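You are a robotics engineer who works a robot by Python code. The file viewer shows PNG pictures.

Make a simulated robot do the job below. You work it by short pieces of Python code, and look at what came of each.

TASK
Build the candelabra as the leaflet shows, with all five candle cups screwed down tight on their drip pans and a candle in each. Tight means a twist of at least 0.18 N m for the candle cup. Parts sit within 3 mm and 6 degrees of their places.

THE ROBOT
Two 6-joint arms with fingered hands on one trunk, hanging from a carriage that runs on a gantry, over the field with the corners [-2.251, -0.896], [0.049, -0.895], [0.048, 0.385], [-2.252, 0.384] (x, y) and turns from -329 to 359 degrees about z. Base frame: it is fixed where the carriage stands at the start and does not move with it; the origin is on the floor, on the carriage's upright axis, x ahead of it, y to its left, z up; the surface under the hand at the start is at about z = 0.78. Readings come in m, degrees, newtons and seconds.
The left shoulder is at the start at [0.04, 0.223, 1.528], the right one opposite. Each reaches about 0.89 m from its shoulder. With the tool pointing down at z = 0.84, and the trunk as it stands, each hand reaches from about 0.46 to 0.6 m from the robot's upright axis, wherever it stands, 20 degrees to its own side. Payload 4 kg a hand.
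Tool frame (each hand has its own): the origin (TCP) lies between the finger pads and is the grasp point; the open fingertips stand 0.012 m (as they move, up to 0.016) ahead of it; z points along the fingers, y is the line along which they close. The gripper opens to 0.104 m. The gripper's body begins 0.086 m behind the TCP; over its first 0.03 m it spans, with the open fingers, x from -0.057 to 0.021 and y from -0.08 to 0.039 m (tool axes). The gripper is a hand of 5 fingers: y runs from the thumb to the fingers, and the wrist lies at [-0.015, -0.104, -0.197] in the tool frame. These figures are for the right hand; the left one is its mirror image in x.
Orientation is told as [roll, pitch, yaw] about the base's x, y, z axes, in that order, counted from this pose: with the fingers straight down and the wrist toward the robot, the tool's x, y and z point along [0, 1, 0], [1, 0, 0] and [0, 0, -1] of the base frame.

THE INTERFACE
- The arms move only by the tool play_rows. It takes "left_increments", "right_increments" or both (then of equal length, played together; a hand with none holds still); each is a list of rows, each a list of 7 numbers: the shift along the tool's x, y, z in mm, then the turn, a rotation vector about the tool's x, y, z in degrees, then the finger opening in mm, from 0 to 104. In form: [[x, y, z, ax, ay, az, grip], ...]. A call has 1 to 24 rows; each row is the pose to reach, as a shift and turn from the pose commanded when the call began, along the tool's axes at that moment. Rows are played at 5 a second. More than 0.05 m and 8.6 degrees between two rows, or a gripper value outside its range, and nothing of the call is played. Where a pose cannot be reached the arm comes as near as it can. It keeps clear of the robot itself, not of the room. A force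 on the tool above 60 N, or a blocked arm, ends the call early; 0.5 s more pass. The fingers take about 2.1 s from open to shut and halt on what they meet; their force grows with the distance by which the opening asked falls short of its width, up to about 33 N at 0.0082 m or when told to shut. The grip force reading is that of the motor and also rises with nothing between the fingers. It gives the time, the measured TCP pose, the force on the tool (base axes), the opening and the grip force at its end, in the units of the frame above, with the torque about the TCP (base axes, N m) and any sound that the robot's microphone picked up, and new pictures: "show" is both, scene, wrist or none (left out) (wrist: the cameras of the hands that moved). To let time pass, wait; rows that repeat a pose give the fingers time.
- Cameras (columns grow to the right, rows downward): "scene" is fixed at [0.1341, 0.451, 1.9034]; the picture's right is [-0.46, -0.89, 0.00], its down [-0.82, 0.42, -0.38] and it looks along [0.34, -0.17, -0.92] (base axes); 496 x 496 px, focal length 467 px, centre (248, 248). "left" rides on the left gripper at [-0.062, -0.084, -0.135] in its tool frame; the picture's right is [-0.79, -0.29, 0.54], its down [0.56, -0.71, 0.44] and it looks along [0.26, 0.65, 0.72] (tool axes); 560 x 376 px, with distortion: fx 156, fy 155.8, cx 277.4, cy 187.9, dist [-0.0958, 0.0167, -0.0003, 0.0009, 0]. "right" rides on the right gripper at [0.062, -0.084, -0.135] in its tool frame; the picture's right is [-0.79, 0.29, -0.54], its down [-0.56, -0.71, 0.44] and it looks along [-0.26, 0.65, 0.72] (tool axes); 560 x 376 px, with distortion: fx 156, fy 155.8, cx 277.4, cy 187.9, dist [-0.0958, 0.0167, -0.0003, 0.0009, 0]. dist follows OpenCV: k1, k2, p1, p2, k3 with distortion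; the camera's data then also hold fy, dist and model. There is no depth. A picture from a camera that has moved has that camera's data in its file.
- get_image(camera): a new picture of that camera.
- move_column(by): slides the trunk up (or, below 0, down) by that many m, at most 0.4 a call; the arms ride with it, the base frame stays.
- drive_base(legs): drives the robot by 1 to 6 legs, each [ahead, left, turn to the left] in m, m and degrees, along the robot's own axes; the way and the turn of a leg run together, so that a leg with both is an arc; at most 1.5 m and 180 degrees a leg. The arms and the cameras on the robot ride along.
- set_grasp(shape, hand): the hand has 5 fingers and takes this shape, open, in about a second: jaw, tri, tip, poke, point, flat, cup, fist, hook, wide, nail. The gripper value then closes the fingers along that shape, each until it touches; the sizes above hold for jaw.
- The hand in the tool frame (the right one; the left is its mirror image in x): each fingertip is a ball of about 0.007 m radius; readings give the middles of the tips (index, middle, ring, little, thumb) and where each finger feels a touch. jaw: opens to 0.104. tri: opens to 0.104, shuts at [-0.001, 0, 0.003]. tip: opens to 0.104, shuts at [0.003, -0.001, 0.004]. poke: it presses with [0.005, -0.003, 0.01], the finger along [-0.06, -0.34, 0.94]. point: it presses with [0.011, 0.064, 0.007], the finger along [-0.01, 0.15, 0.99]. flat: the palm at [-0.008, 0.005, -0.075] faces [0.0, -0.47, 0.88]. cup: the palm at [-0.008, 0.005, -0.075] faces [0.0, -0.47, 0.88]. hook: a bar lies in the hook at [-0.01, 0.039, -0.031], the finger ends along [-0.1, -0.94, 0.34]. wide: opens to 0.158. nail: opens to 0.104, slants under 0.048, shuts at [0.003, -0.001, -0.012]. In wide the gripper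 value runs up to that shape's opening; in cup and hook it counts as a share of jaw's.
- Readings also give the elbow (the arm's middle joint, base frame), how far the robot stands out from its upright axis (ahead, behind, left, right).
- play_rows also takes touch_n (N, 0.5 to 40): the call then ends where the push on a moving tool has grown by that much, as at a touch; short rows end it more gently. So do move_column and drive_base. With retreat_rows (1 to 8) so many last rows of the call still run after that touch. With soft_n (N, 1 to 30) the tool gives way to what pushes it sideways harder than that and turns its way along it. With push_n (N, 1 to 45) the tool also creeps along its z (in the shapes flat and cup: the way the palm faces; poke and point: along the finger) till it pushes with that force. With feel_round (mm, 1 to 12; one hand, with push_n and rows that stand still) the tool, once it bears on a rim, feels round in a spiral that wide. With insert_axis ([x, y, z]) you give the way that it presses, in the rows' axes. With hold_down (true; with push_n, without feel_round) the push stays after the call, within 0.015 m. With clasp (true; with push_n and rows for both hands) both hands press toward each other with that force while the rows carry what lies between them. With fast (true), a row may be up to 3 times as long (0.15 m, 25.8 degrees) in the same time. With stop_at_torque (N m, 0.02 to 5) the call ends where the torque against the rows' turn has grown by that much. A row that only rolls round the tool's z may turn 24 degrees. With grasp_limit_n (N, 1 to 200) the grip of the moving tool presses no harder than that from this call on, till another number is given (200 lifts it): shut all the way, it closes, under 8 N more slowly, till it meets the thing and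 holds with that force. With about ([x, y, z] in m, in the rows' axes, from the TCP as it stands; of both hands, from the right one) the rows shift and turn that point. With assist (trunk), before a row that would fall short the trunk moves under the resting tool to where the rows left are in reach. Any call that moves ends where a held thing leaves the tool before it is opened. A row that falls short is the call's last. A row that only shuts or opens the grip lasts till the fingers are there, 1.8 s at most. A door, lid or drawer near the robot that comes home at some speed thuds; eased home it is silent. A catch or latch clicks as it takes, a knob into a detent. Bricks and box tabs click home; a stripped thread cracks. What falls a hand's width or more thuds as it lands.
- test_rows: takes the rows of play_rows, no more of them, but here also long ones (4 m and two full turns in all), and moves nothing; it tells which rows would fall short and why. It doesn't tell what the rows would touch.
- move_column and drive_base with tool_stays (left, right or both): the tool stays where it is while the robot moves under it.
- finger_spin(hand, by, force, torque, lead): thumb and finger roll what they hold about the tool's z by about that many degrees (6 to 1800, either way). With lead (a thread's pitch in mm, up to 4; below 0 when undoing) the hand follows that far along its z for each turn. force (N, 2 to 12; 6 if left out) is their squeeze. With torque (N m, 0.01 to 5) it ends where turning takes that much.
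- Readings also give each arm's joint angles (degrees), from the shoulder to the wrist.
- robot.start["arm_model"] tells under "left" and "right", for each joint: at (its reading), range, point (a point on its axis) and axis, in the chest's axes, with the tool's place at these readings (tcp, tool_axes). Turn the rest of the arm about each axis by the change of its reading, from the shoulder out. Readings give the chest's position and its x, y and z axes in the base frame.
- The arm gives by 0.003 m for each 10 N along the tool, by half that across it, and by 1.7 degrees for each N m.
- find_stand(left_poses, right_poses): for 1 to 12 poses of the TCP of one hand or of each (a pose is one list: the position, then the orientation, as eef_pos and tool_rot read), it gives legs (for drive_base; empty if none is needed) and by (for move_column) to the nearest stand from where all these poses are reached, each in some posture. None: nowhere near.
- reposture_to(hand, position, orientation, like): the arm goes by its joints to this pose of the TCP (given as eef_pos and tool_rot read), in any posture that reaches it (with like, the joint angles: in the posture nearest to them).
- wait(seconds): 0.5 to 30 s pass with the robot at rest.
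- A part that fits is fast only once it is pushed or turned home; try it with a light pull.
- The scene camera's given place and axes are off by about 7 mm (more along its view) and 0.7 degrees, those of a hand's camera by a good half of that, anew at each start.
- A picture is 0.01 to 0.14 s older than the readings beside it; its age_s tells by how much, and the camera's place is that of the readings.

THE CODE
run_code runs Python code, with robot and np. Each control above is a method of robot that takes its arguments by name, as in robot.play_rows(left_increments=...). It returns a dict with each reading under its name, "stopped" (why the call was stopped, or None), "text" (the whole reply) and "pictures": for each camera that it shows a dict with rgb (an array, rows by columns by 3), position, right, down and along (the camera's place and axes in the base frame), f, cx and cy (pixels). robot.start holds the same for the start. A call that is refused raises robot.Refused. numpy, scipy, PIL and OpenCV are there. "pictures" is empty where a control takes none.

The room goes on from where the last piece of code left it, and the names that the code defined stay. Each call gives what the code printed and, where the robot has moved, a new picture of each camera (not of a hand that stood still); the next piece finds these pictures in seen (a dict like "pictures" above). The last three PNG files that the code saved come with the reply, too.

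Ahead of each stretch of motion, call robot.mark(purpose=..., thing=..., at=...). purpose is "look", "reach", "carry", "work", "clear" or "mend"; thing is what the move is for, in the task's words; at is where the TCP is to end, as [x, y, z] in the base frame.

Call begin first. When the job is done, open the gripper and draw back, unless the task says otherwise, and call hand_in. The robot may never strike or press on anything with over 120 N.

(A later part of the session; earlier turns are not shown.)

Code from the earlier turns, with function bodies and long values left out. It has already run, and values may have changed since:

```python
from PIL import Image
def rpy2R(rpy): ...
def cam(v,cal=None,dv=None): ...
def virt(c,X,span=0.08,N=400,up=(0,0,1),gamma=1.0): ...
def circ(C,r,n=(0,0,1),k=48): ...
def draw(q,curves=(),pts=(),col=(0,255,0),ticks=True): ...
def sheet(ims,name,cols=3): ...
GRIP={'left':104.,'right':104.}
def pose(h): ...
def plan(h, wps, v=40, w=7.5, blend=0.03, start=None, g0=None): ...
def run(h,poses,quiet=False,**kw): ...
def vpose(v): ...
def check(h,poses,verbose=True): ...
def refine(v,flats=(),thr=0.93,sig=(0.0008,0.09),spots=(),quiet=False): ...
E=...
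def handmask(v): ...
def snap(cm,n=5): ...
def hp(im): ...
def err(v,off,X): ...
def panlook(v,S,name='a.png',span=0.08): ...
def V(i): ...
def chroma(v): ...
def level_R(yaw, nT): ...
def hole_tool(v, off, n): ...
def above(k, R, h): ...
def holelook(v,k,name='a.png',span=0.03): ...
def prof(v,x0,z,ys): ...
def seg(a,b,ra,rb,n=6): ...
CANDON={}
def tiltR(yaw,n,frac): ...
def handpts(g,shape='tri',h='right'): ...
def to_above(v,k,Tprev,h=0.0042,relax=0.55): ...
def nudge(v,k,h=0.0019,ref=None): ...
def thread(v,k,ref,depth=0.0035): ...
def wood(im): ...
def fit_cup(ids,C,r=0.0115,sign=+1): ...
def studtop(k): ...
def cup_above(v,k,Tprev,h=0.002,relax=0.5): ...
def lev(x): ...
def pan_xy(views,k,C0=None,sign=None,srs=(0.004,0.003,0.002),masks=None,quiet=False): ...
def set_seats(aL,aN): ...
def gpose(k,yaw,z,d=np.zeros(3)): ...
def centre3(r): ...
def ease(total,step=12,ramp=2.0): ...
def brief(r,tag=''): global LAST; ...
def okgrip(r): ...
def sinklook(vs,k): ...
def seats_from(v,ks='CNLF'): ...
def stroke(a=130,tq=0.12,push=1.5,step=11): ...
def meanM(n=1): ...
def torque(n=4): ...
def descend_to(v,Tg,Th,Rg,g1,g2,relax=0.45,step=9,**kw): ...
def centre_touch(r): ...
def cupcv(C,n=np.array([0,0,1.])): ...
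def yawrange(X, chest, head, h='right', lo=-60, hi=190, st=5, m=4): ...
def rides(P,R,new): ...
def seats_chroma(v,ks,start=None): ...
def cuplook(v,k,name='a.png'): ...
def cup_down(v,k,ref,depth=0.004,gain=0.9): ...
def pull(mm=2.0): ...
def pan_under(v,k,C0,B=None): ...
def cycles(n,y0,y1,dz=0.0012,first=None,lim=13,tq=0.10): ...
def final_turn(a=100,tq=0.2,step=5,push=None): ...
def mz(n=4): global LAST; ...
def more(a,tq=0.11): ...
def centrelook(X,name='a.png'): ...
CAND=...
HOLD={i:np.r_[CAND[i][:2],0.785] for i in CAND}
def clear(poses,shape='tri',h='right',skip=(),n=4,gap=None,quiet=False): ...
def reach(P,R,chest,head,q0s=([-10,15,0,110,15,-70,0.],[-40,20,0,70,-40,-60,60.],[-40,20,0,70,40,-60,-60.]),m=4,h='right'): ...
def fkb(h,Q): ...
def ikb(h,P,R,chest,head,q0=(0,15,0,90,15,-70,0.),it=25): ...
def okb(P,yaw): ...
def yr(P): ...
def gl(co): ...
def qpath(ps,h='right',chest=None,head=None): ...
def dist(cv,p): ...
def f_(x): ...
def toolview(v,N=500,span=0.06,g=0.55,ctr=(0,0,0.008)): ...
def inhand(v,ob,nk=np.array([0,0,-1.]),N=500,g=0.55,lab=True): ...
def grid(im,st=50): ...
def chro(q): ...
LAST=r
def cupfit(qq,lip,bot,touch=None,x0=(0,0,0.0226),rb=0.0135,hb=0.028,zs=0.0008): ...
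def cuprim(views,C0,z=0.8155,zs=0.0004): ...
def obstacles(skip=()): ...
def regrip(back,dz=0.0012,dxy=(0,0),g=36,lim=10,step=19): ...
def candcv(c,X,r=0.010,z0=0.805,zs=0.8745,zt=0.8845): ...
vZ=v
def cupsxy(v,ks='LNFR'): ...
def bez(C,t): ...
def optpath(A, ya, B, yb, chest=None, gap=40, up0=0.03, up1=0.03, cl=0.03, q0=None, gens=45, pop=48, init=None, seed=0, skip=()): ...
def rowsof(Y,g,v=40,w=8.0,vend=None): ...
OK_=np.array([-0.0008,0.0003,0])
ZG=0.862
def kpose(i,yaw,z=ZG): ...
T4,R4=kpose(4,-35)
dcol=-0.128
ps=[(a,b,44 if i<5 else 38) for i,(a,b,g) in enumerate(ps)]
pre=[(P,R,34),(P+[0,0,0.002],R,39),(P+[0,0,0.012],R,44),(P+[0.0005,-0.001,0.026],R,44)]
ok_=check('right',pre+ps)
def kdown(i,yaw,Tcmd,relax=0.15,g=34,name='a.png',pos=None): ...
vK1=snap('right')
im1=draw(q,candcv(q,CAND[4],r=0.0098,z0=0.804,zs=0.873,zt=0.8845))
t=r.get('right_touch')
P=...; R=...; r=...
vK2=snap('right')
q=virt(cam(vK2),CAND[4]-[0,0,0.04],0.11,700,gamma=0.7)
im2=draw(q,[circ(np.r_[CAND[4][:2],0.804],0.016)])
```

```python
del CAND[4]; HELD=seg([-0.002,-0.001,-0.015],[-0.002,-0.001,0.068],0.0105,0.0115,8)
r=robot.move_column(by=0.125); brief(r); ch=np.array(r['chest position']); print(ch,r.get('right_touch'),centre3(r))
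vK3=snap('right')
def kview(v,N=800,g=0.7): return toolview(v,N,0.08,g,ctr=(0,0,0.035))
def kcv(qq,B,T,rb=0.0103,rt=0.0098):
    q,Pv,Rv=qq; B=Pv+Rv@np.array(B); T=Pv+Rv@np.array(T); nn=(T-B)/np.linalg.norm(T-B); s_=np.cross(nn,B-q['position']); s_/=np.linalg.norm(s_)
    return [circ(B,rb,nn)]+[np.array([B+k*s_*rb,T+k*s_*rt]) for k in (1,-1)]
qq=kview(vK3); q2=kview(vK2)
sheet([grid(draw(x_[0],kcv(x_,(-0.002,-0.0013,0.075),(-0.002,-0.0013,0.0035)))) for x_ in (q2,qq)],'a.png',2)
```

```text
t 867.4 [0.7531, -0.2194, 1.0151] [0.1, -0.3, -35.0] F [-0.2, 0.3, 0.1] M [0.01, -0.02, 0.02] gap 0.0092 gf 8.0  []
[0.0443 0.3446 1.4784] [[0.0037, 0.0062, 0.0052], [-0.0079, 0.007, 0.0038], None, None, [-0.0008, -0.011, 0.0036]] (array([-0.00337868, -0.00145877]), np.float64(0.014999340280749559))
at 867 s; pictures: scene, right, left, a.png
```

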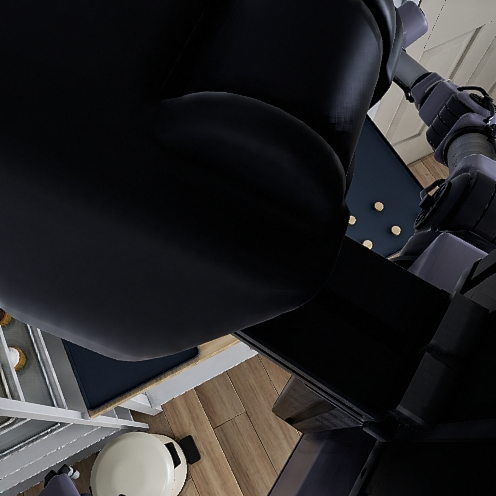

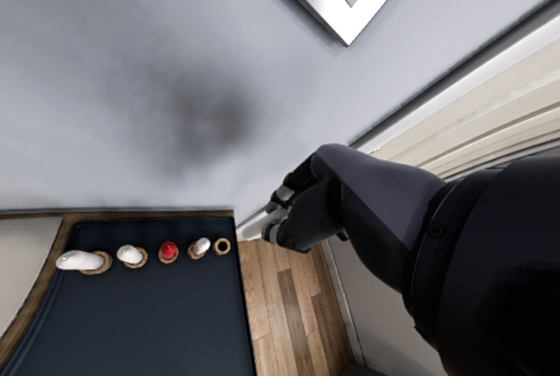

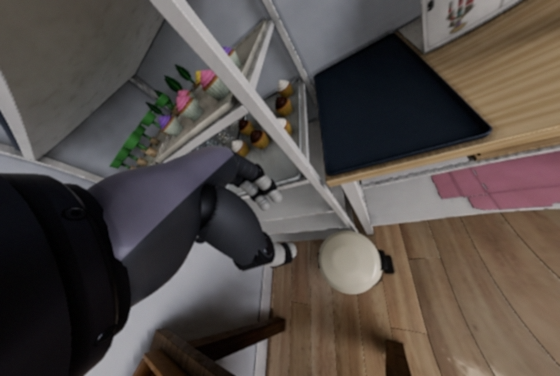

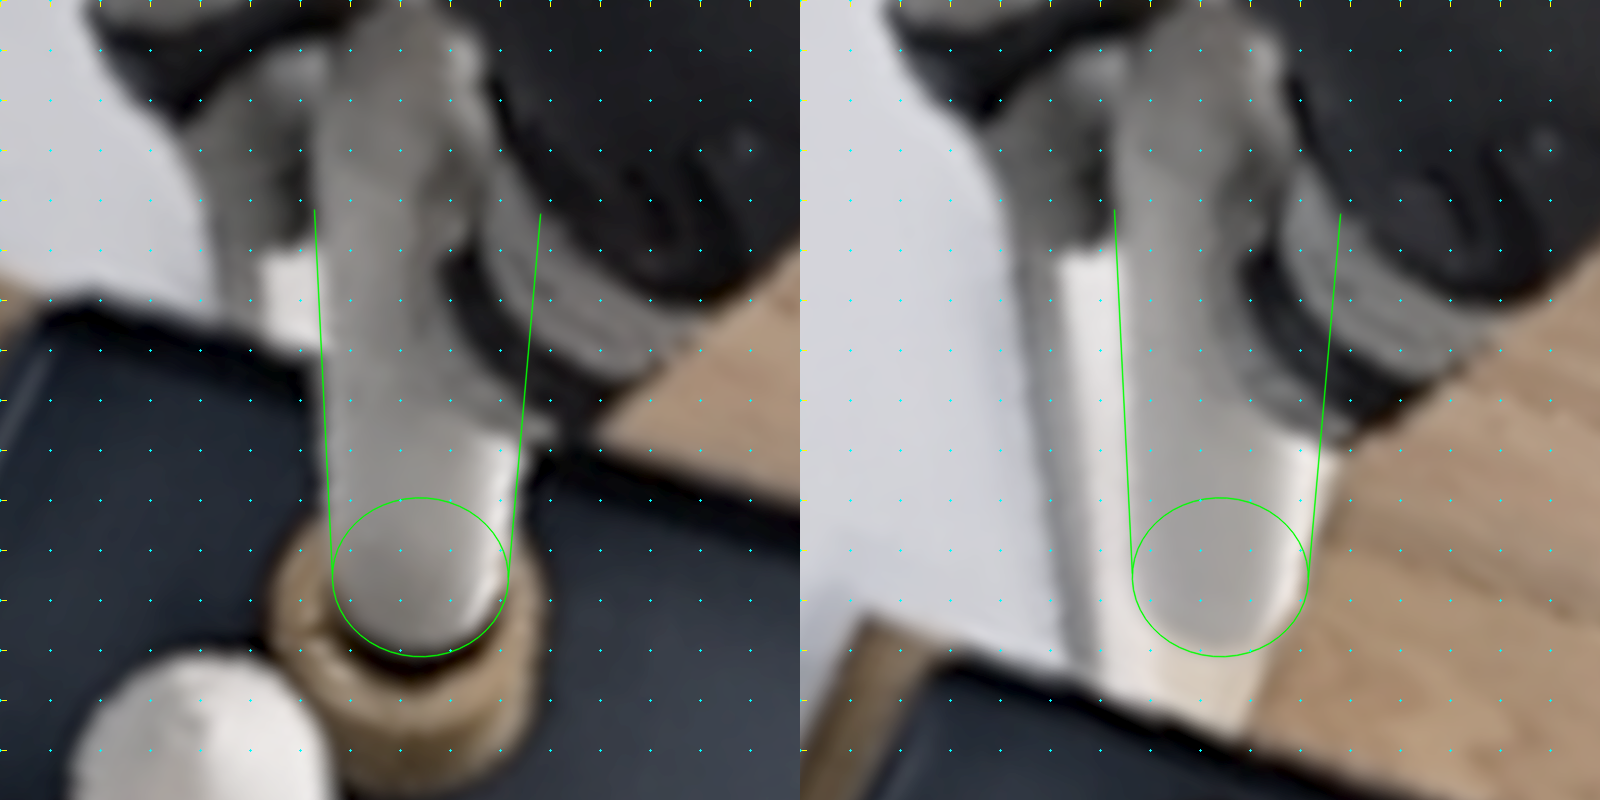

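```python
kB=np.array([-0.002,-0.001,0.074])
def khover(k,yaw,h=0.012): R=rpy2R([0,0,yaw]); return E[k]+[0,0,0.0368+h]-R@kB,R
P,R=pose('right'); TL,RL=khover('L',90)
init=[(0.68,-0.05,1.01,-22),(0.62,0.14,1.06,0),(0.56,0.30,1.09,55),(0.48,0.35,1.06,88)]
Y=optpath(P,LAST['right_tool_rot'][2],TL,90,gap=12,up0=0.0,up1=0.04,cl=0.025,init=init)
ps=rowsof(Y,0,v=40); ok_=check('right',ps); clear(ps,gap=12); qpath(ps)
```

```text
cost 1.64
check n=19 margin 18 maxdq 10 min|q6| 34 q2 5..64 rack 0.49 err 0.0000 [ -9.   5.   0. 124.  36. -92. -50.]
clear: ['cupL -0 @18 [-2, -1, 68]', 'cupF 15 @14 [-2, -1, 68]', 'panC 21 @14 [-2, -1, 68]', 'panF 26 @13 [-2, -1, 68]']
[ 0.75  -0.21   1.014] [  0.   0. -33.] [  3.  57.   0.  52.  35. -42.  43.] 0.0000
[ 0.743 -0.181  1.012] [  0.   0. -27.] [ -5.  58.   0.  61.  37. -41.  46.] 0.0000
[ 0.734 -0.143  1.01 ] [  0.   0. -19.] [-12.  60.   0.  70.  37. -39.  47.] 0.0000
[ 0.723 -0.105  1.01 ] [  0.   0. -12.] [-17.  61.   0.  77.  37. -37.  47.] 0.0000
[ 0.712 -0.068  1.011] [ 0.  0. -5.] [-22.  62.   0.  84.  36. -36.  47.] 0.0000
[ 0.699 -0.031  1.013] [0. 0. 3.] [-25.  63.   0.  90.  35. -35.  45.] 0.0000
[0.684 0.005 1.016] [ 0.  0. 10.] [-27.  64.   0.  96.  35. -34.  43.] 0.0000
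[0.667 0.041 1.02 ] [ 0.  0. 17.] [-29.  64.   0. 101.  35. -34.  38.] 0.0000
[0.65  0.076 1.024] [ 0.  0. 25.] [-29.  63.   0. 106.  37. -36.  32.] 0.0000
[0.633 0.111 1.029] [ 0.  0. 32.] [-27.  60.   0. 110.  39. -39.  23.] 0.0000
[0.615 0.146 1.033] [ 0.  0. 40.] [-24.  56.   0. 114.  42. -44.  14.] 0.0000
[0.598 0.181 1.037] [ 0.  0. 47.] [-21.  51.   0. 118.  44. -51.   4.] 0.0000
[0.58  0.215 1.042] [ 0.  0. 54.] [-17.  44.   0. 120.  45. -59.  -5.] 0.0000
[0.561 0.25  1.045] [ 0.  0. 61.] [-13.  37.   0. 122.  45. -67. -14.] 0.0000
[0.54  0.282 1.046] [ 0.  0. 68.] [-10.  28.   0. 124.  44. -76. -22.] 0.0000
[0.514 0.312 1.043] [ 0.  0. 76.] [ -8.  20.   0. 125.  42. -84. -31.] 0.0000
[0.484 0.335 1.034] [ 0.  0. 83.] [ -8.  12.   0. 126.  39. -90. -40.] 0.0000
[0.461 0.348 1.02 ] [ 0.  0. 89.] [ -9.   6.   0. 125.  37. -93. -48.] 0.0000
[0.456 0.35  1.01 ] [ 0.  0. 90.] [ -9.   5.   0. 124.  36. -92. -50.] 0.0000
at 867 s; pictures: none, as the robot has not moved
```

```python
Y2=Y.copy(); s_=np.linspace(0,1,len(Y)); dist_end=np.linalg.norm(Y[:,:2]-Y[-1,:2],axis=1); Y2[:,2]+=0.02*np.exp(-((Y[:,1]-0.275)/0.075)**2)*np.clip(dist_end/0.05,0,1)
ps=rowsof(Y2,0,v=38); ok_=check('right',ps); c_=clear(ps[:-2],gap=12)
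if ok_ and c_>0.012:
    r=run('right',ps+[ps[-1]]*2,quiet=True); brief(r); print(centre3(r))
    v=snap('right'); refine(v); vL=v; o_=cupsxy(v,'NCF')
    qq=kview(v); Pv,Rv=vpose(v); print('foot',np.round(Pv+Rv@kB,4))
    q=virt(cam(v),E['L']+[0,0,0.04],0.08,800,gamma=0.7); qq=(q,Pv,Rv)
    Image.fromarray(grid(draw(q,kcv(qq,kB,(-0.002,-0.0013,0.0035))+cupcv(E['L']+[0,0,0.0368])+[circ(E['L']+[0,0,0.0075],0.028)]))).save('a.png')
```

```text
check n=20 margin 17 maxdq 10 min|q6| 34 q2 5..64 rack 0.49 err 0.0000 [ -9.   5.   0. 124.  36. -92. -50.]
clear: ['cupF 23 @14 [-2, -1, 68]', 'cupC 29 @15 [-2, -1, 68]', 'panC 30 @15 [-2, -1, 68]', 'cupL 34 @17 [-2, -1, 68]']
   > left_mean force: [-0.07, 0.11, 0.41]
   > right_mean force: [0.2, -0.13, -0.37]
   > right_touch: [[0.0033, 0.0068, 0.004], [-0.0081, 0.0068, 0.0041], -, -, [-0.0017, -0.0113, 0.003]]
   > right joints allow a turn about the tool's z of: [30.0, -40.0]
 t 872.0 [0.4572, 0.3517, 1.012] [0.0, 0.0, 90.2] F [0.2, -0.13, -0.37] M [0.01, 0.02, -0.01] gap 0.0088 gf 9.9  []
(array([-0.00374011, -0.00138985]), np.float64(0.01478088114306053))
refined 8 [ 0.5  0.4 -1. ] [0.02 0.02 0.  ] rms 0.13
N [0.396  0.2264 0.9733] angle 198.0 r 97.0
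C [0.4892 0.2563 0.9972] angle 358.3 r 1.0
F [0.5827 0.286  0.9724] angle 17.5 r 99.0
foot [0.4596 0.3512 0.937 ]
at 872 s; pictures: scene, right, a.png
```

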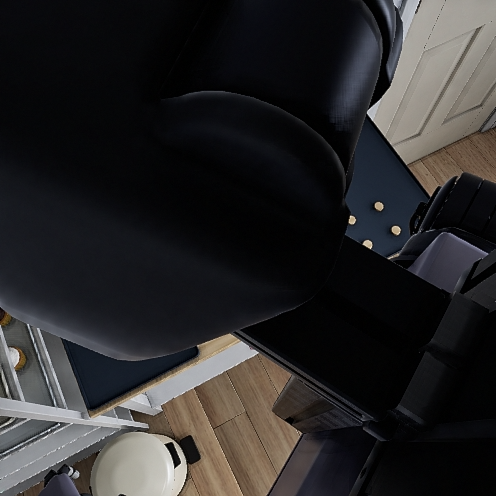

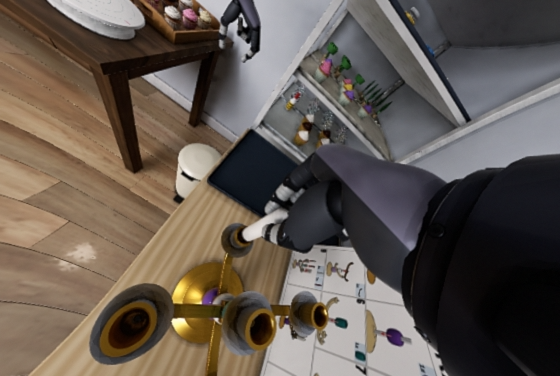

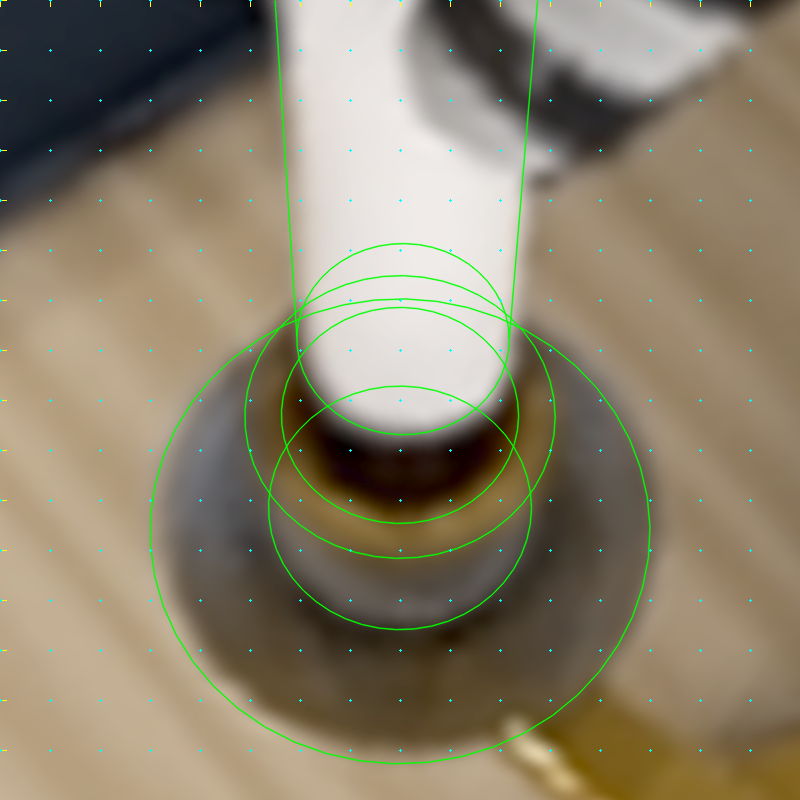

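```python
E['L'][:2]=[0.4594,0.3497]
P,R=pose('right'); T=P+[-0.0002,-0.0006,0]
robot.mark(purpose='carry',thing='white candle',at=[0.457,0.351,0.978])
zs=[-0.003,-0.007,-0.0105,-0.0135]+list(np.arange(-0.0165,-0.0421,-0.002))
ps=[(T+[0,0,z],R,0) for z in zs]; ps+=[ps[-1]]
r=run('right',ps,touch_n=4,quiet=True); brief(r)
def klook(k,ref=None,name='a.png'):
    v=snap('right'); refine(v); Pv,Rv=vpose(v); F_=Pv+Rv@kB; print('foot',np.round(F_,4),'depth in cup %.1f'%((E[k][2]+0.0368-F_[2])*1e3))
    q=virt(cam(v),E[k]+[0,0,0.05],0.09,800,gamma=0.7)
    Image.fromarray(draw(q,kcv((q,Pv,Rv),kB,np.r_[kB[:2],0.0035])[1:]+cupcv(E[k]+[0,0,0.0368])+[circ(E[k]+[0,0,0.0075],0.028)])).save(name); return v
v=klook('L')
```

```text
> right_touch: [[0.0028, 0.0068, 0.0039], [-0.0081, 0.0075, 0.0023], -, -, [-0.0014, -0.0105, 0.0031]]
   > right joints allow a turn about the tool's z of: [40.0, -40.0]
   > stopped in row 16 (right hand): the force on the tool changed by as much as was asked; the commanded pose now lies on the row's line, as far along as the tool got
 t 875.6 [0.4558, 0.3514, 0.9814] [0.1, -0.1, 90.1] F [-1.0, 0.1, 1.1] M [-0.01, 0.01, -0.03] gap 0.0095 gf 9.9 stopped in row 16 (right hand): the force on the tool changed by as much as was asked; the []
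refined 5 [ 0.8 -0.5 -0.6] [-0.03  0.   -0.04] rms 0.17
foot [0.4585 0.35   0.9068] depth in cup 17.7
at 876 s; pictures: scene, right, a.png
```

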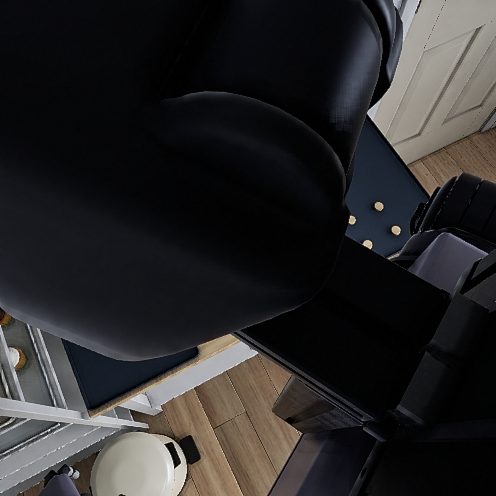

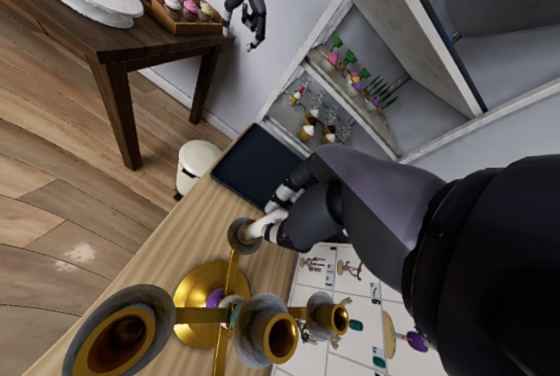

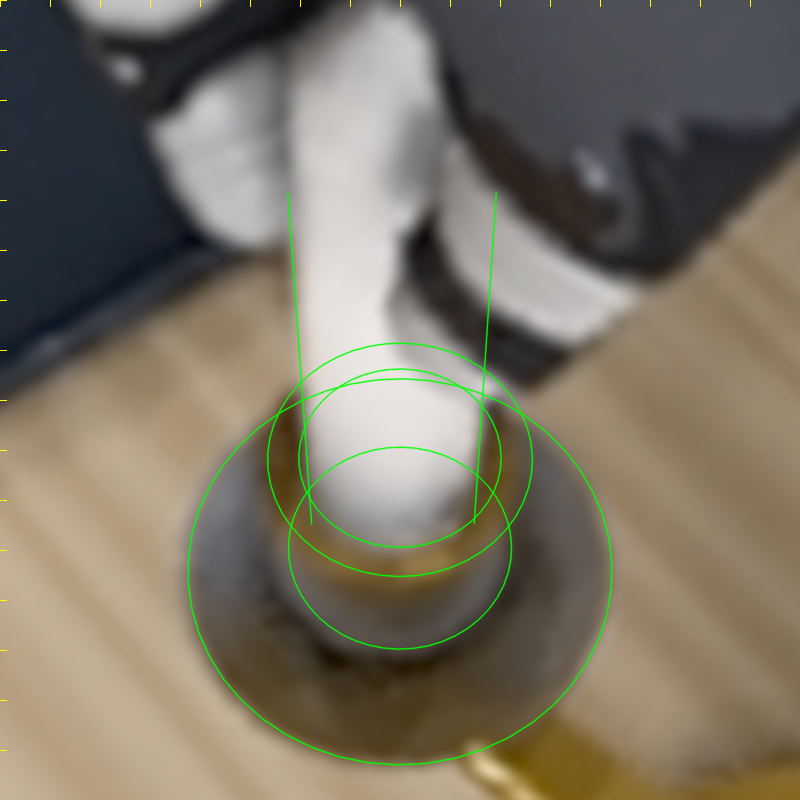

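```python
vL2=v; o_=cupsxy(v,'N'); CN=o_['N']
ims=[]
for x_,C_,n_ in ((vL2,CN,np.array([0,0,1.])),(vL,cupsxy(vL,'N')['N'],np.array([0,0,1.])),(V(91),np.array([0.37936,0.0362,0.81385]),np.array([-0.0277,0.2074,0.9779])),(vZ,np.array([0.4576,0.3492,0.9245]),np.array([0,0,1.]))):
    q=virt(cam(x_),C_-0.01*n_,0.045,650,gamma=0.45); im=draw(q,[circ(C_,0.012,n_)],[C_-d_*n_ for d_ in (0.012,0.016,0.020,0.024,0.028)]); q['rgb']=im
    ims.append(draw(q,[circ(C_-d_*n_,0.0112,n_) for d_ in (0.016,0.024)],col=(0,200,255)))
sheet(ims,'a.png',2)
```

```text
N [0.3948 0.2262 0.9734] angle 197.9 r 98.1
N [0.396  0.2264 0.9733] angle 198.0 r 97.0
at 876 s; pictures: a.png
```

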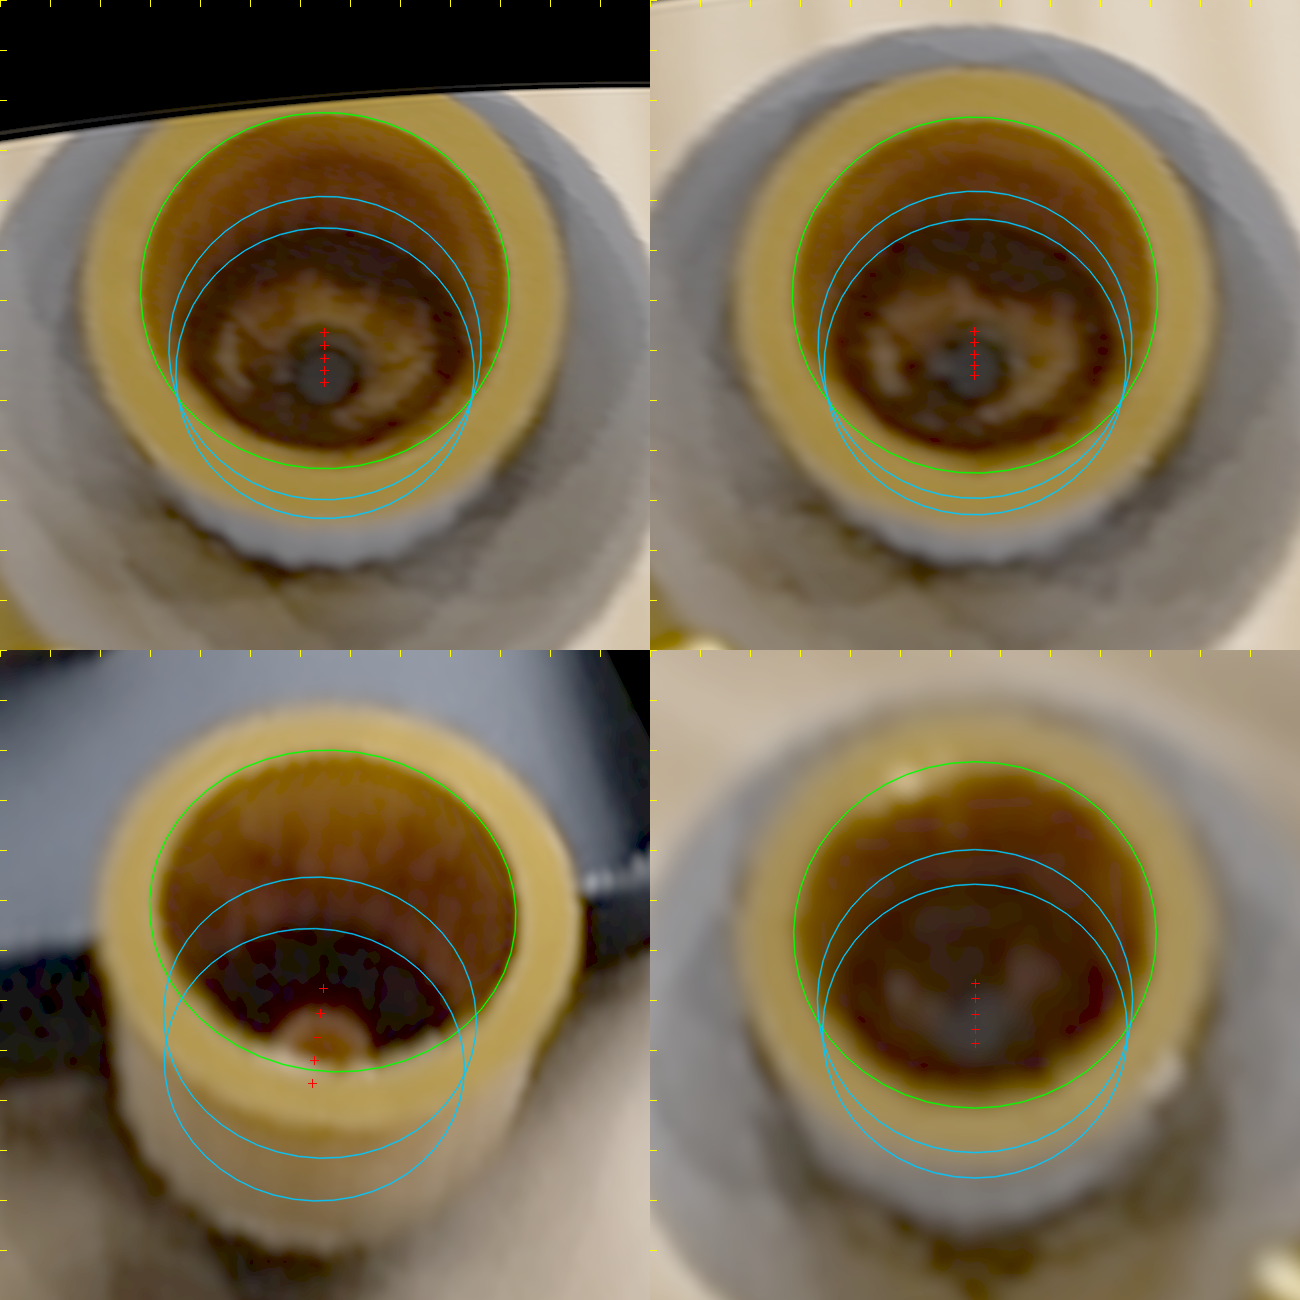

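```python
robot.mark(purpose='work',thing='white candle',at=[0.456,0.351,0.976])
P,R=pose('right')
ps=[(P,R,0)]+[(P+[0.0002,0,z],R,0) for z in np.arange(-0.001,-0.0121,-0.001)]; ps+=[ps[-1]]*2
r=run('right',ps,touch_n=11,grasp_limit_n=20,quiet=True); brief(r); print(r['text'].split('\n')[-3:])
v=klook('L'); vL3=v
```

```text
> right_touch: [[0.0028, 0.0075, 0.0047], [-0.0079, 0.0071, 0.004], -, -, [-0.0013, -0.0096, 0.0034]]
   > right joints allow a turn about the tool's z of: [40.0, -40.0]
   > stopped in row 7 (right hand): the force on the tool changed by as much as was asked; the commanded pose now lies on the row's line, as far along as the tool got
 t 877.5 [0.4578, 0.352, 0.9806] [0.1, -0.1, 90.1] F [-0.6, 0.2, 2.7] M [-0.01, 0.06, -0.02] gap 0.0083 gf 19.9 stopped in row 7 (right hand): the force on the tool changed by as much as was asked; the  []
['chest position: [0.0444, 0.3446, 1.4783]', 'chest axes: [[0.8741, 0.4857, -0.0001], [-0.4857, 0.8741, 0.0], [0.0, 0.0001, 1.0]]', "stopped in row 7 (right hand): the force on the tool changed by as much as was asked; the commanded pose now lies on the row's line, as far along as the tool got"]
refined 5 [ 0.6 -0.2 -0.4] [-0.01 -0.   -0.02] rms 0.13
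foot [0.4603 0.3509 0.9061] depth in cup 18.4
at 877 s; pictures: scene, a.png
```

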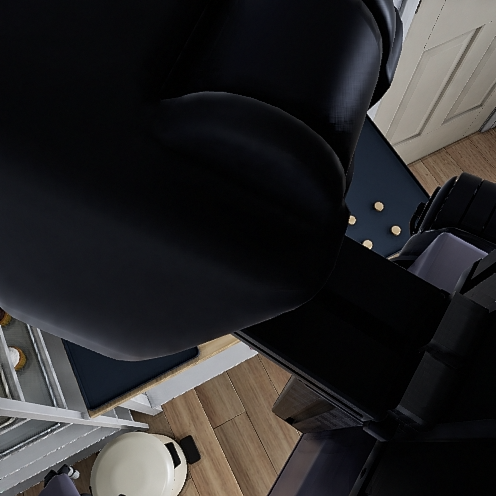

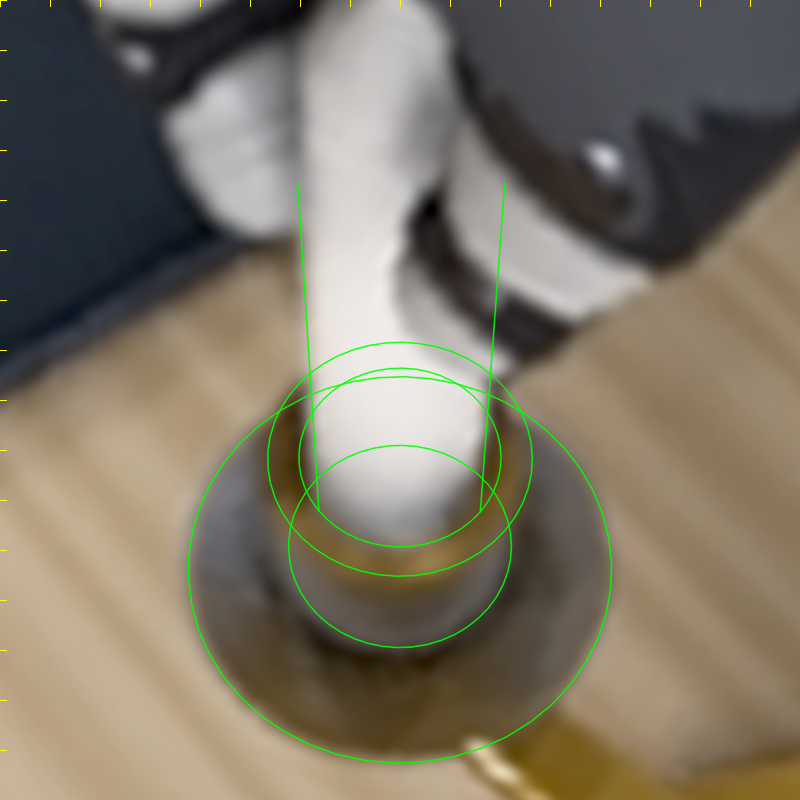

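```python
kB=np.array([-0.0025,-0.0012,0.0768])
r=pull(4.5); v=klook('L'); vL4=v
X=E['L']+[0,0,0.05]
sheet([draw(virt(cam(x_),X,0.09,600,gamma=0.7),cupcv(E['L']+[0,0,0.0368])+[circ(E['L']+[0,0,0.0075],0.028)]) for x_ in (vL3,vL4)],'a.png',2)
```

```text
pull   t 878.7 [0.4584, 0.3514, 0.9832] [0.1, -0.1, 90.1] F [-0.39, 0.43, -0.33] M [-0.01, 0.01, 0.03] gap 0.008 gf 20.0  []
refined 6 [ 0.6  0.2 -0.4] [ 0.03 -0.01 -0.02] rms 0.32
foot [0.4614 0.3505 0.906 ] depth in cup 18.5
at 879 s; pictures: scene, right, a.png
```

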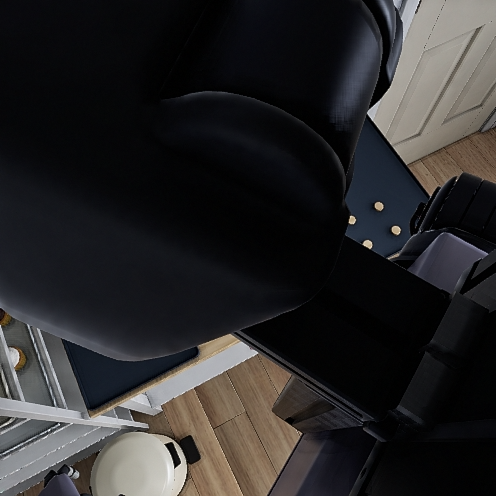

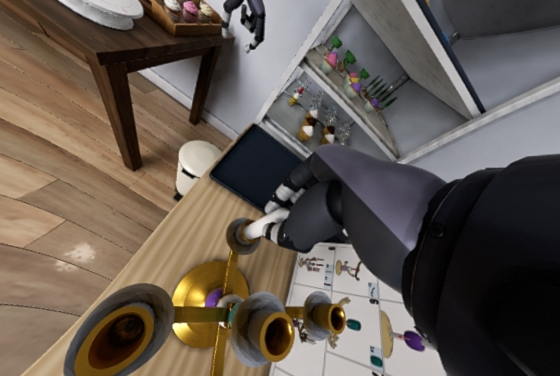

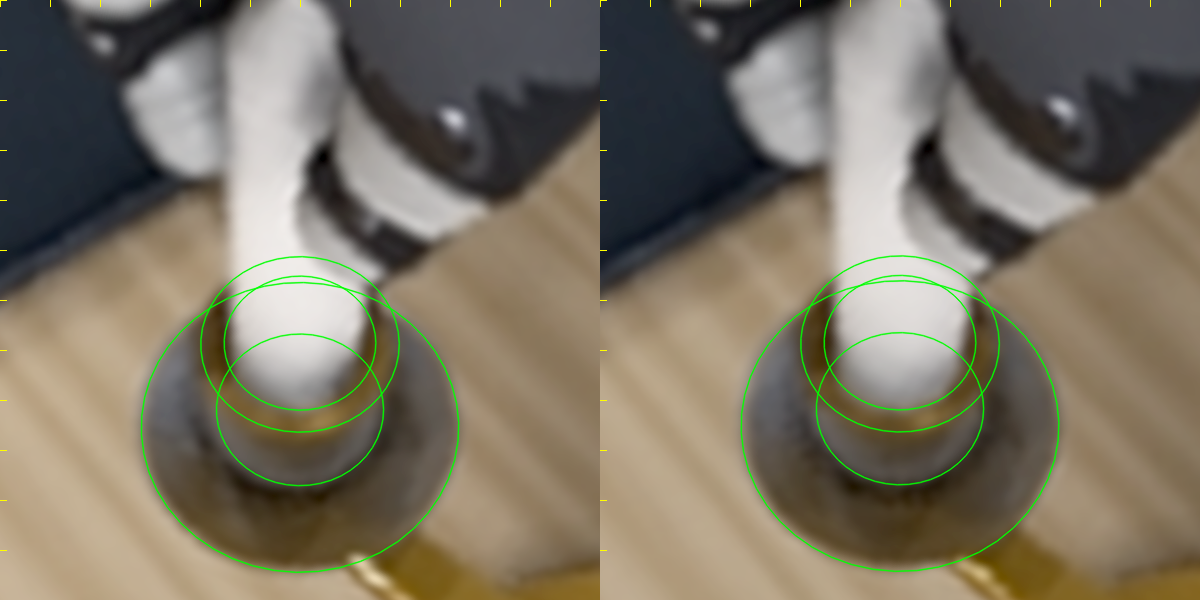

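```python
Hh=np.r_[HOLD[4][:2],0.804]
q=virt(cam(vK3),Hh-[0,0,0.008],0.06,700,gamma=0.5)
im=draw(q,[circ(Hh,0.016),circ(Hh,0.0115),circ(Hh-[0,0,0.019],0.0115)])
q2=virt(cam(vK2),Hh+[0,0,0.004],0.06,700,gamma=0.5)
im2=draw(q2,[circ(Hh,0.016),circ(Hh,0.0115),circ(np.r_[Hh[:2]+[0.0006,-0.0003],0.785+0.0303],0.0103)])
sheet([q['rgb'],im,q2['rgb'],im2],'a.png',2)
```

```text
at 879 s; pictures: a.png
```

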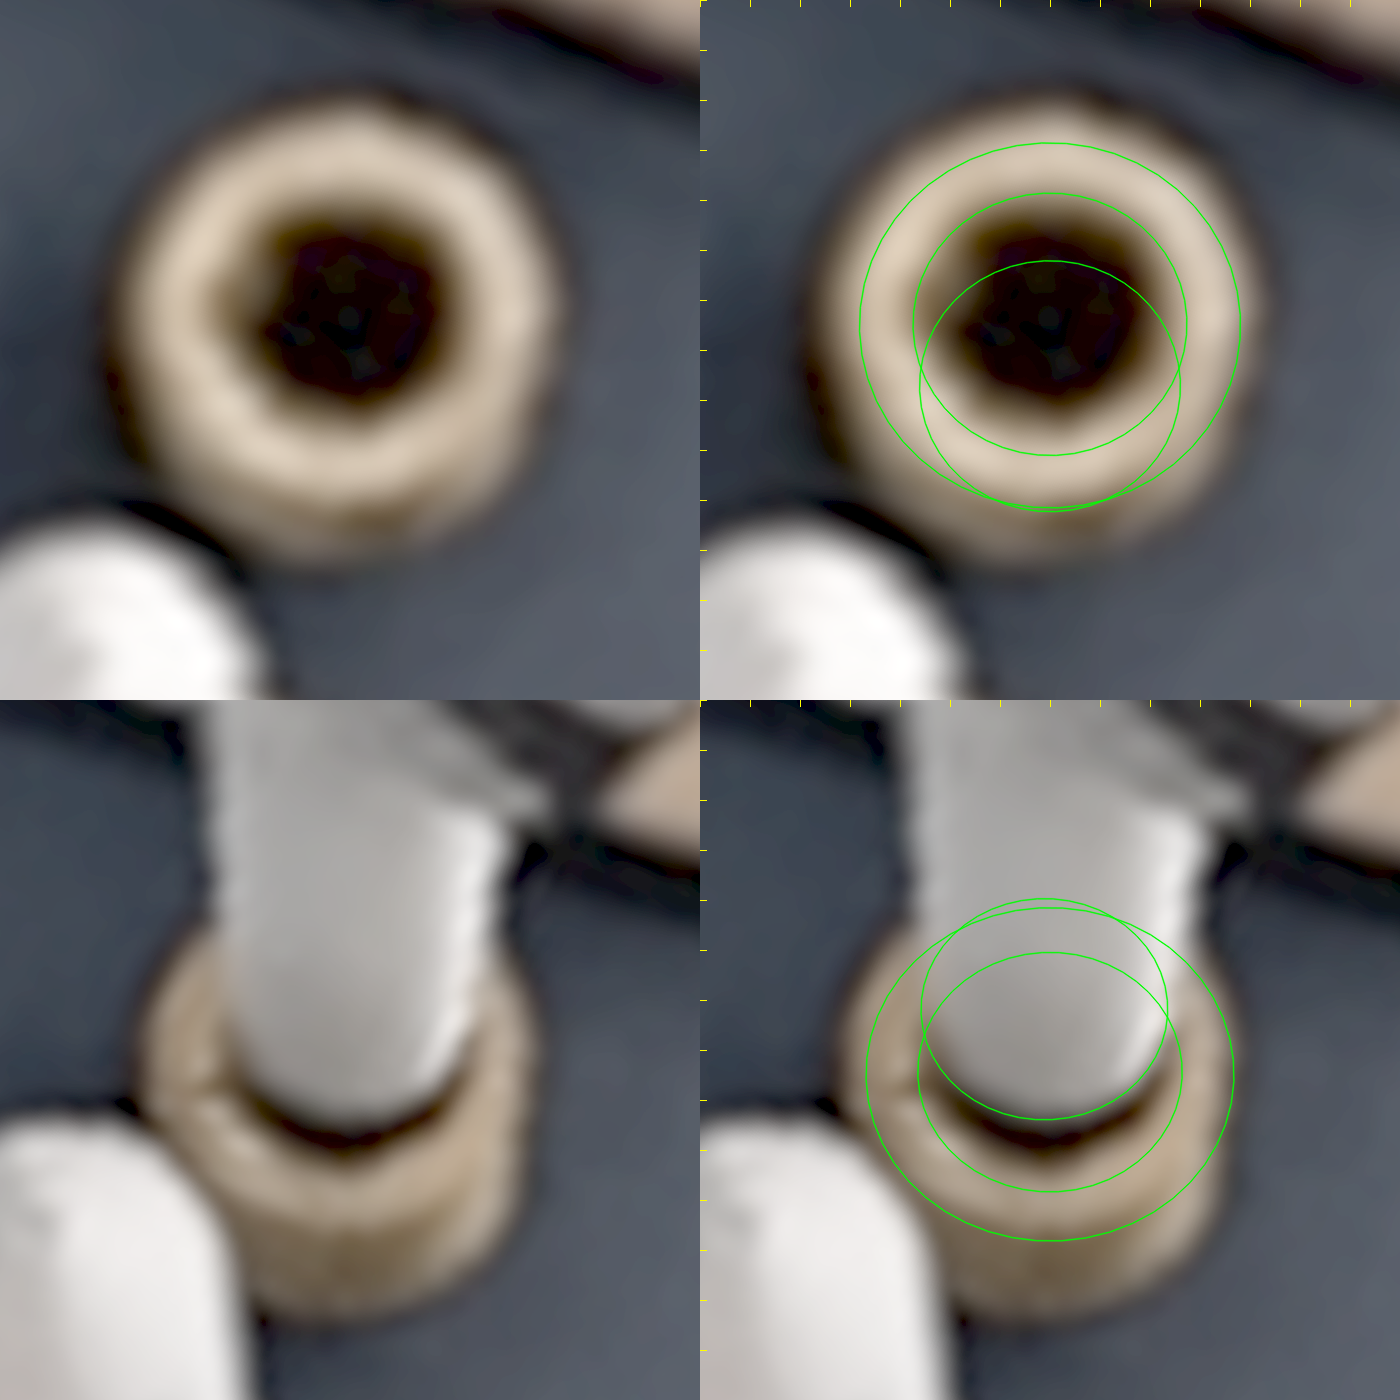

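```python
robot.mark(purpose='mend',thing='lower arm',at=[0.451,0.348,0.981])
P,R=pose('right'); a0=np.radians(107.6); a1=np.radians(112.0); dL=0.0985*np.array([np.cos(a1)-np.cos(a0),np.sin(a1)-np.sin(a0),0]); print(dL)
ps=[(P+[0,0,-0.001],R,0)]+[(P+dL*f+[-0.001*f,0,-0.0015],R,0) for f in (0.15,0.35,0.55,0.75,0.9,1.0)]; ps+=[ps[-1]]*2
r=run('right',ps,touch_n=2.5,quiet=True); brief(r)
v=snap('right'); refine(v); Pv,Rv=vpose(v); print('foot',np.round(Pv+Rv@kB,4)); vL5=v
Lp=pan_xy([v],'L',C0=E['L']+dL*0.7,masks=[handmask(v)]); print('L angle',np.degrees(np.arctan2(Lp[1]-E['C'][1],Lp[0]-E['C'][0]))); o_=cupsxy(v,'NF')
X=E['L']+[0,0,0.05]
sheet([draw(virt(cam(x_),X,0.09,600,gamma=0.7),cupcv(E['L']+[0,0,0.0368])+[circ(E['L']+[0,0,0.0075],0.028)]) for x_ in (vL4,v)],'a.png',2)
```

```text
[-0.00711532 -0.00256167  0.        ]
   > right_touch: [[0.0034, 0.0064, 0.0038], [-0.0083, 0.0079, 0.0053], -, -, [-0.0019, -0.0099, 0.0026]]
   > right joints allow a turn about the tool's z of: [40.0, -40.0]
   > stopped in row 8 (right hand): the force on the tool changed by as much as was asked; the commanded pose now lies on the row's line, as far along as the tool got
 t 880.8 [0.4505, 0.3483, 0.984] [-0.1, -0.2, 90.1] F [1.1, 1.3, -0.6] M [0.07, -0.07, 0.01] gap 0.008 gf 20.0 stopped in row 8 (right hand): the force on the tool changed by as much as was asked; the  []
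refined 5 [ 0.5  0.2 -0.5] [ 0.01  0.01 -0.01] rms 0.21
foot [0.4537 0.3476 0.9067]
C [0.4588 0.3493 0.8953] tilt 0.0 to az 138 r 0.0280 [28] med 0.63
L angle 107.5376871586297
N [0.3949 0.2261 0.9733] angle 197.9 r 98.0
F [0.5828 0.2858 0.9724] angle 17.3 r 99.1
at 881 s; pictures: scene, right, a.png
```

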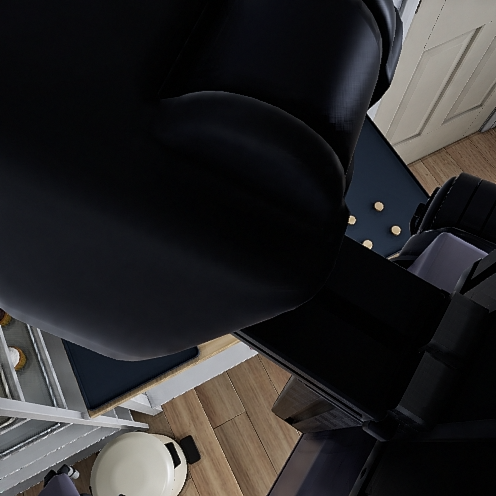

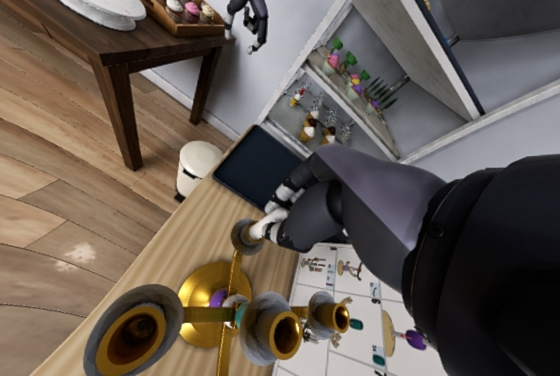

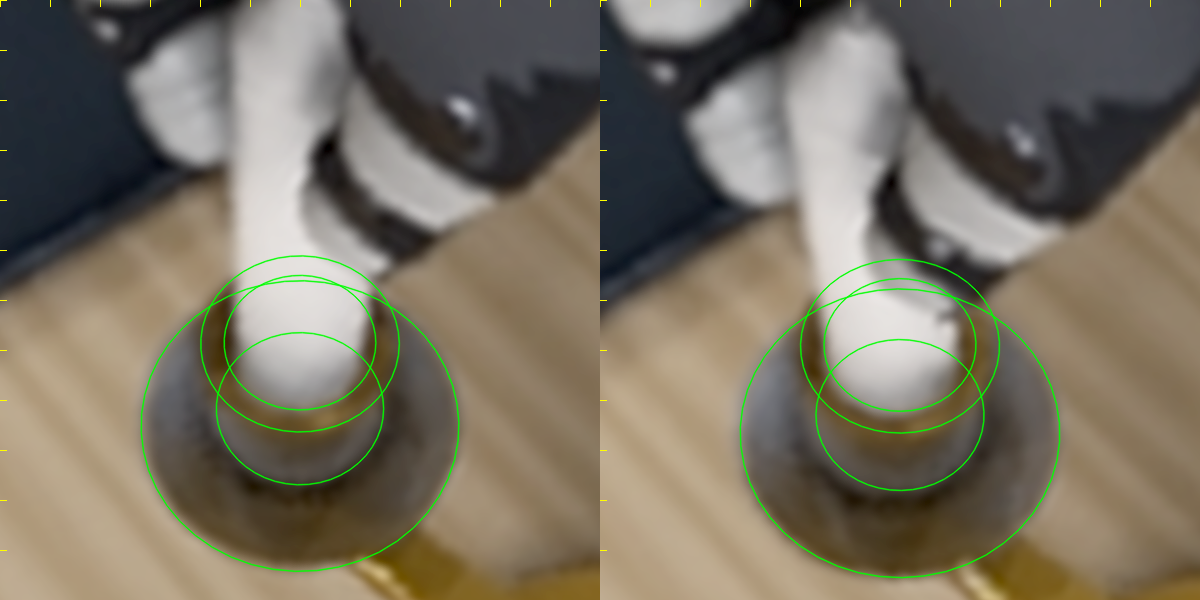

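```python
E['L'][:2]=[0.4588,0.3495]
robot.mark(purpose='carry',thing='white candle',at=[0.4555,0.3507,0.981])
P,R=pose('right'); T=np.array([0.4562,0.3508,0.9835])
ps=[(P+(T-P)*f,R,0) for f in (0.4,0.8,1.0)]+[(T+[0,0,z],R,0) for z in (-0.001,-0.002,-0.003,-0.004,-0.004,-0.004)]
r=run('right',ps,touch_n=6,quiet=True); brief(r)
v=klook('L')
```

```text
> left_mean force: [0.19, -0.35, 0.03]
   > right_mean force: [-0.56, -1.32, 3.0]
   > right_touch: [[0.0034, 0.0062, 0.0044], [-0.0084, 0.0082, 0.0035], -, -, [-0.0002, -0.01, 0.0031]]
   > right joints allow a turn about the tool's z of: [40.0, -40.0]
 t 882.7 [0.4556, 0.3509, 0.9812] [0.2, -0.1, 90.1] F [-0.56, -1.32, 3.0] M [-0.03, 0.01, 0.01] gap 0.0081 gf 20.5  []
refined 5 [ 1.   0.2 -0.2] [-0.   -0.02 -0.01] rms 0.22
foot [0.4589 0.35   0.9042] depth in cup 20.3
at 883 s; pictures: scene, right, a.png
```

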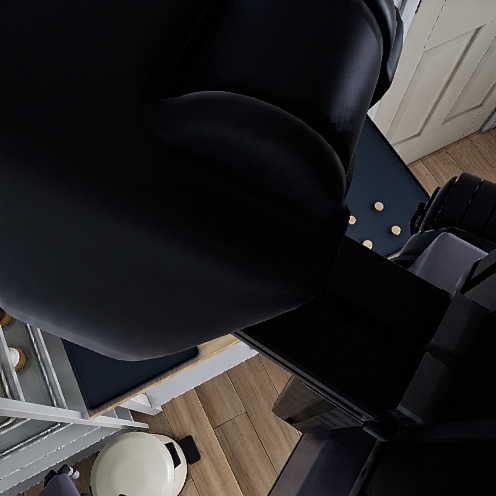

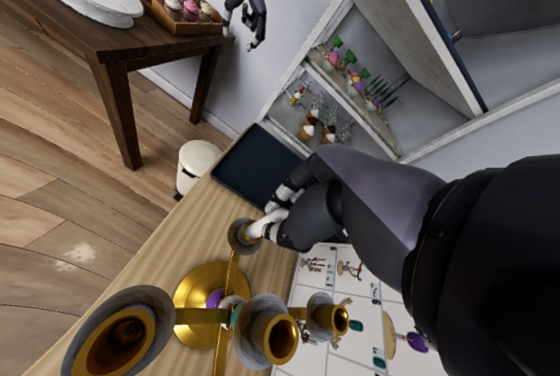

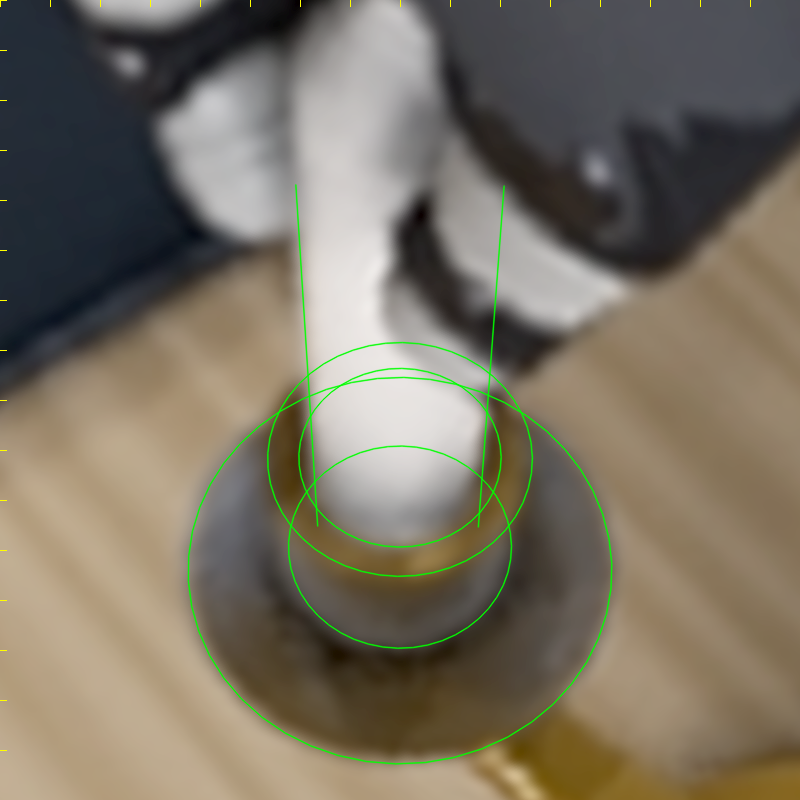

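```python
HELD=[]; CANDON['L']=0.1255
def leave(i,yaw,dcol,init=None,rise=0.052,up0=0.012,cl=0.03):
    P,R=pose('right'); T,Rg=kpose(i,yaw); HP=T+[0,0,0.046-dcol]
    pre=[(P,R,22),(P+[0,0,0.001],R,31),(P+[0,0,0.008],R,36),(P+[0,0,0.024],R,38),(P+[0,0,rise-0.008],R,38)]
    Y=optpath(P+[0,0,rise-0.004],LAST['right_tool_rot'][2],HP,yaw,gap=38,up0=up0,up1=0.0,cl=cl,init=init)
    ps=rowsof(Y,38,v=44); ok=check('right',pre+ps); c=clear(ps); return pre+ps,ok,T
ps,ok_,TK=leave(3,-35,-0.108); qpath(ps[4:])
```

```text
cost 1.53
check n=23 margin 15 maxdq 10 min|q6| 39 q2 4..61 rack 0.49 err 0.0000 [  1.  55.   0.  60.  28. -48.  54.]
clear: ['candleL 18 @0 [9, 26, 4]', 'cupC 33 @3 [0, -26, 3]', 'wall 35 @17 [11, 38, -35]', 'cupF 53 @4 [-10, 26, 4]']
[0.456 0.351 1.025] [ 0. -0. 90.] [ -8.   5.   0. 126.  37. -95. -49.] 0.0000
[0.462 0.347 1.036] [ 0.  0. 88.] [ -8.   7.   0. 128.  37. -95. -45.] 0.0000
[0.478 0.331 1.044] [ 0.  0. 82.] [ -9.  12.   0. 129.  39. -90. -38.] 0.0000
[0.499 0.307 1.047] [ 0.  0. 74.] [-11.  20.   0. 129.  40. -83. -28.] 0.0000
[0.519 0.278 1.043] [ 0.  0. 66.] [-14.  28.   0. 128.  41. -74. -19.] 0.0000
[0.539 0.247 1.037] [ 0.  0. 59.] [-17.  35.   0. 125.  41. -66. -10.] 0.0000
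[0.56  0.214 1.03 ] [ 0.  0. 51.] [-21.  42.   0. 122.  39. -57.  -1.] 0.0000
[0.581 0.181 1.024] [ 0.  0. 43.] [-23.  47.   0. 119.  37. -51.   9.] 0.0000
[0.602 0.148 1.02 ] [ 0.  0. 35.] [-25.  51.   0. 115.  35. -46.  18.] 0.0000
[0.623 0.115 1.016] [ 0.  0. 28.] [-27.  55.   0. 111.  32. -42.  28.] 0.0000
[0.643 0.081 1.015] [ 0.  0. 20.] [-27.  58.   0. 106.  30. -40.  37.] 0.0000
[0.662 0.047 1.014] [ 0.  0. 12.] [-27.  59.   0. 102.  29. -39.  44.] 0.0000
[0.68  0.012 1.014] [0. 0. 4.] [-26.  61.   0.  97.  28. -39.  50.] 0.0000
[ 0.697 -0.024  1.014] [ 0.  0. -3.] [-23.  61.   0.  92.  29. -40.  54.] 0.0000
[ 0.712 -0.06   1.014] [  0.   0. -11.] [-20.  61.   0.  86.  29. -42.  56.] 0.0000
[ 0.727 -0.097  1.015] [  0.   0. -19.] [-15.  59.   0.  79.  30. -44.  57.] 0.0000
[ 0.74  -0.133  1.015] [  0.   0. -27.] [ -9.  58.   0.  71.  30. -46.  56.] 0.0000
[ 0.75  -0.16   1.016] [  0.   0. -33.] [ -2.  56.   0.  63.  29. -47.  55.] 0.0000
[ 0.753 -0.169  1.016] [  0.   0. -35.] [  1.  55.   0.  60.  28. -48.  54.] 0.0000
at 883 s; pictures: none, as the robot has not moved
```

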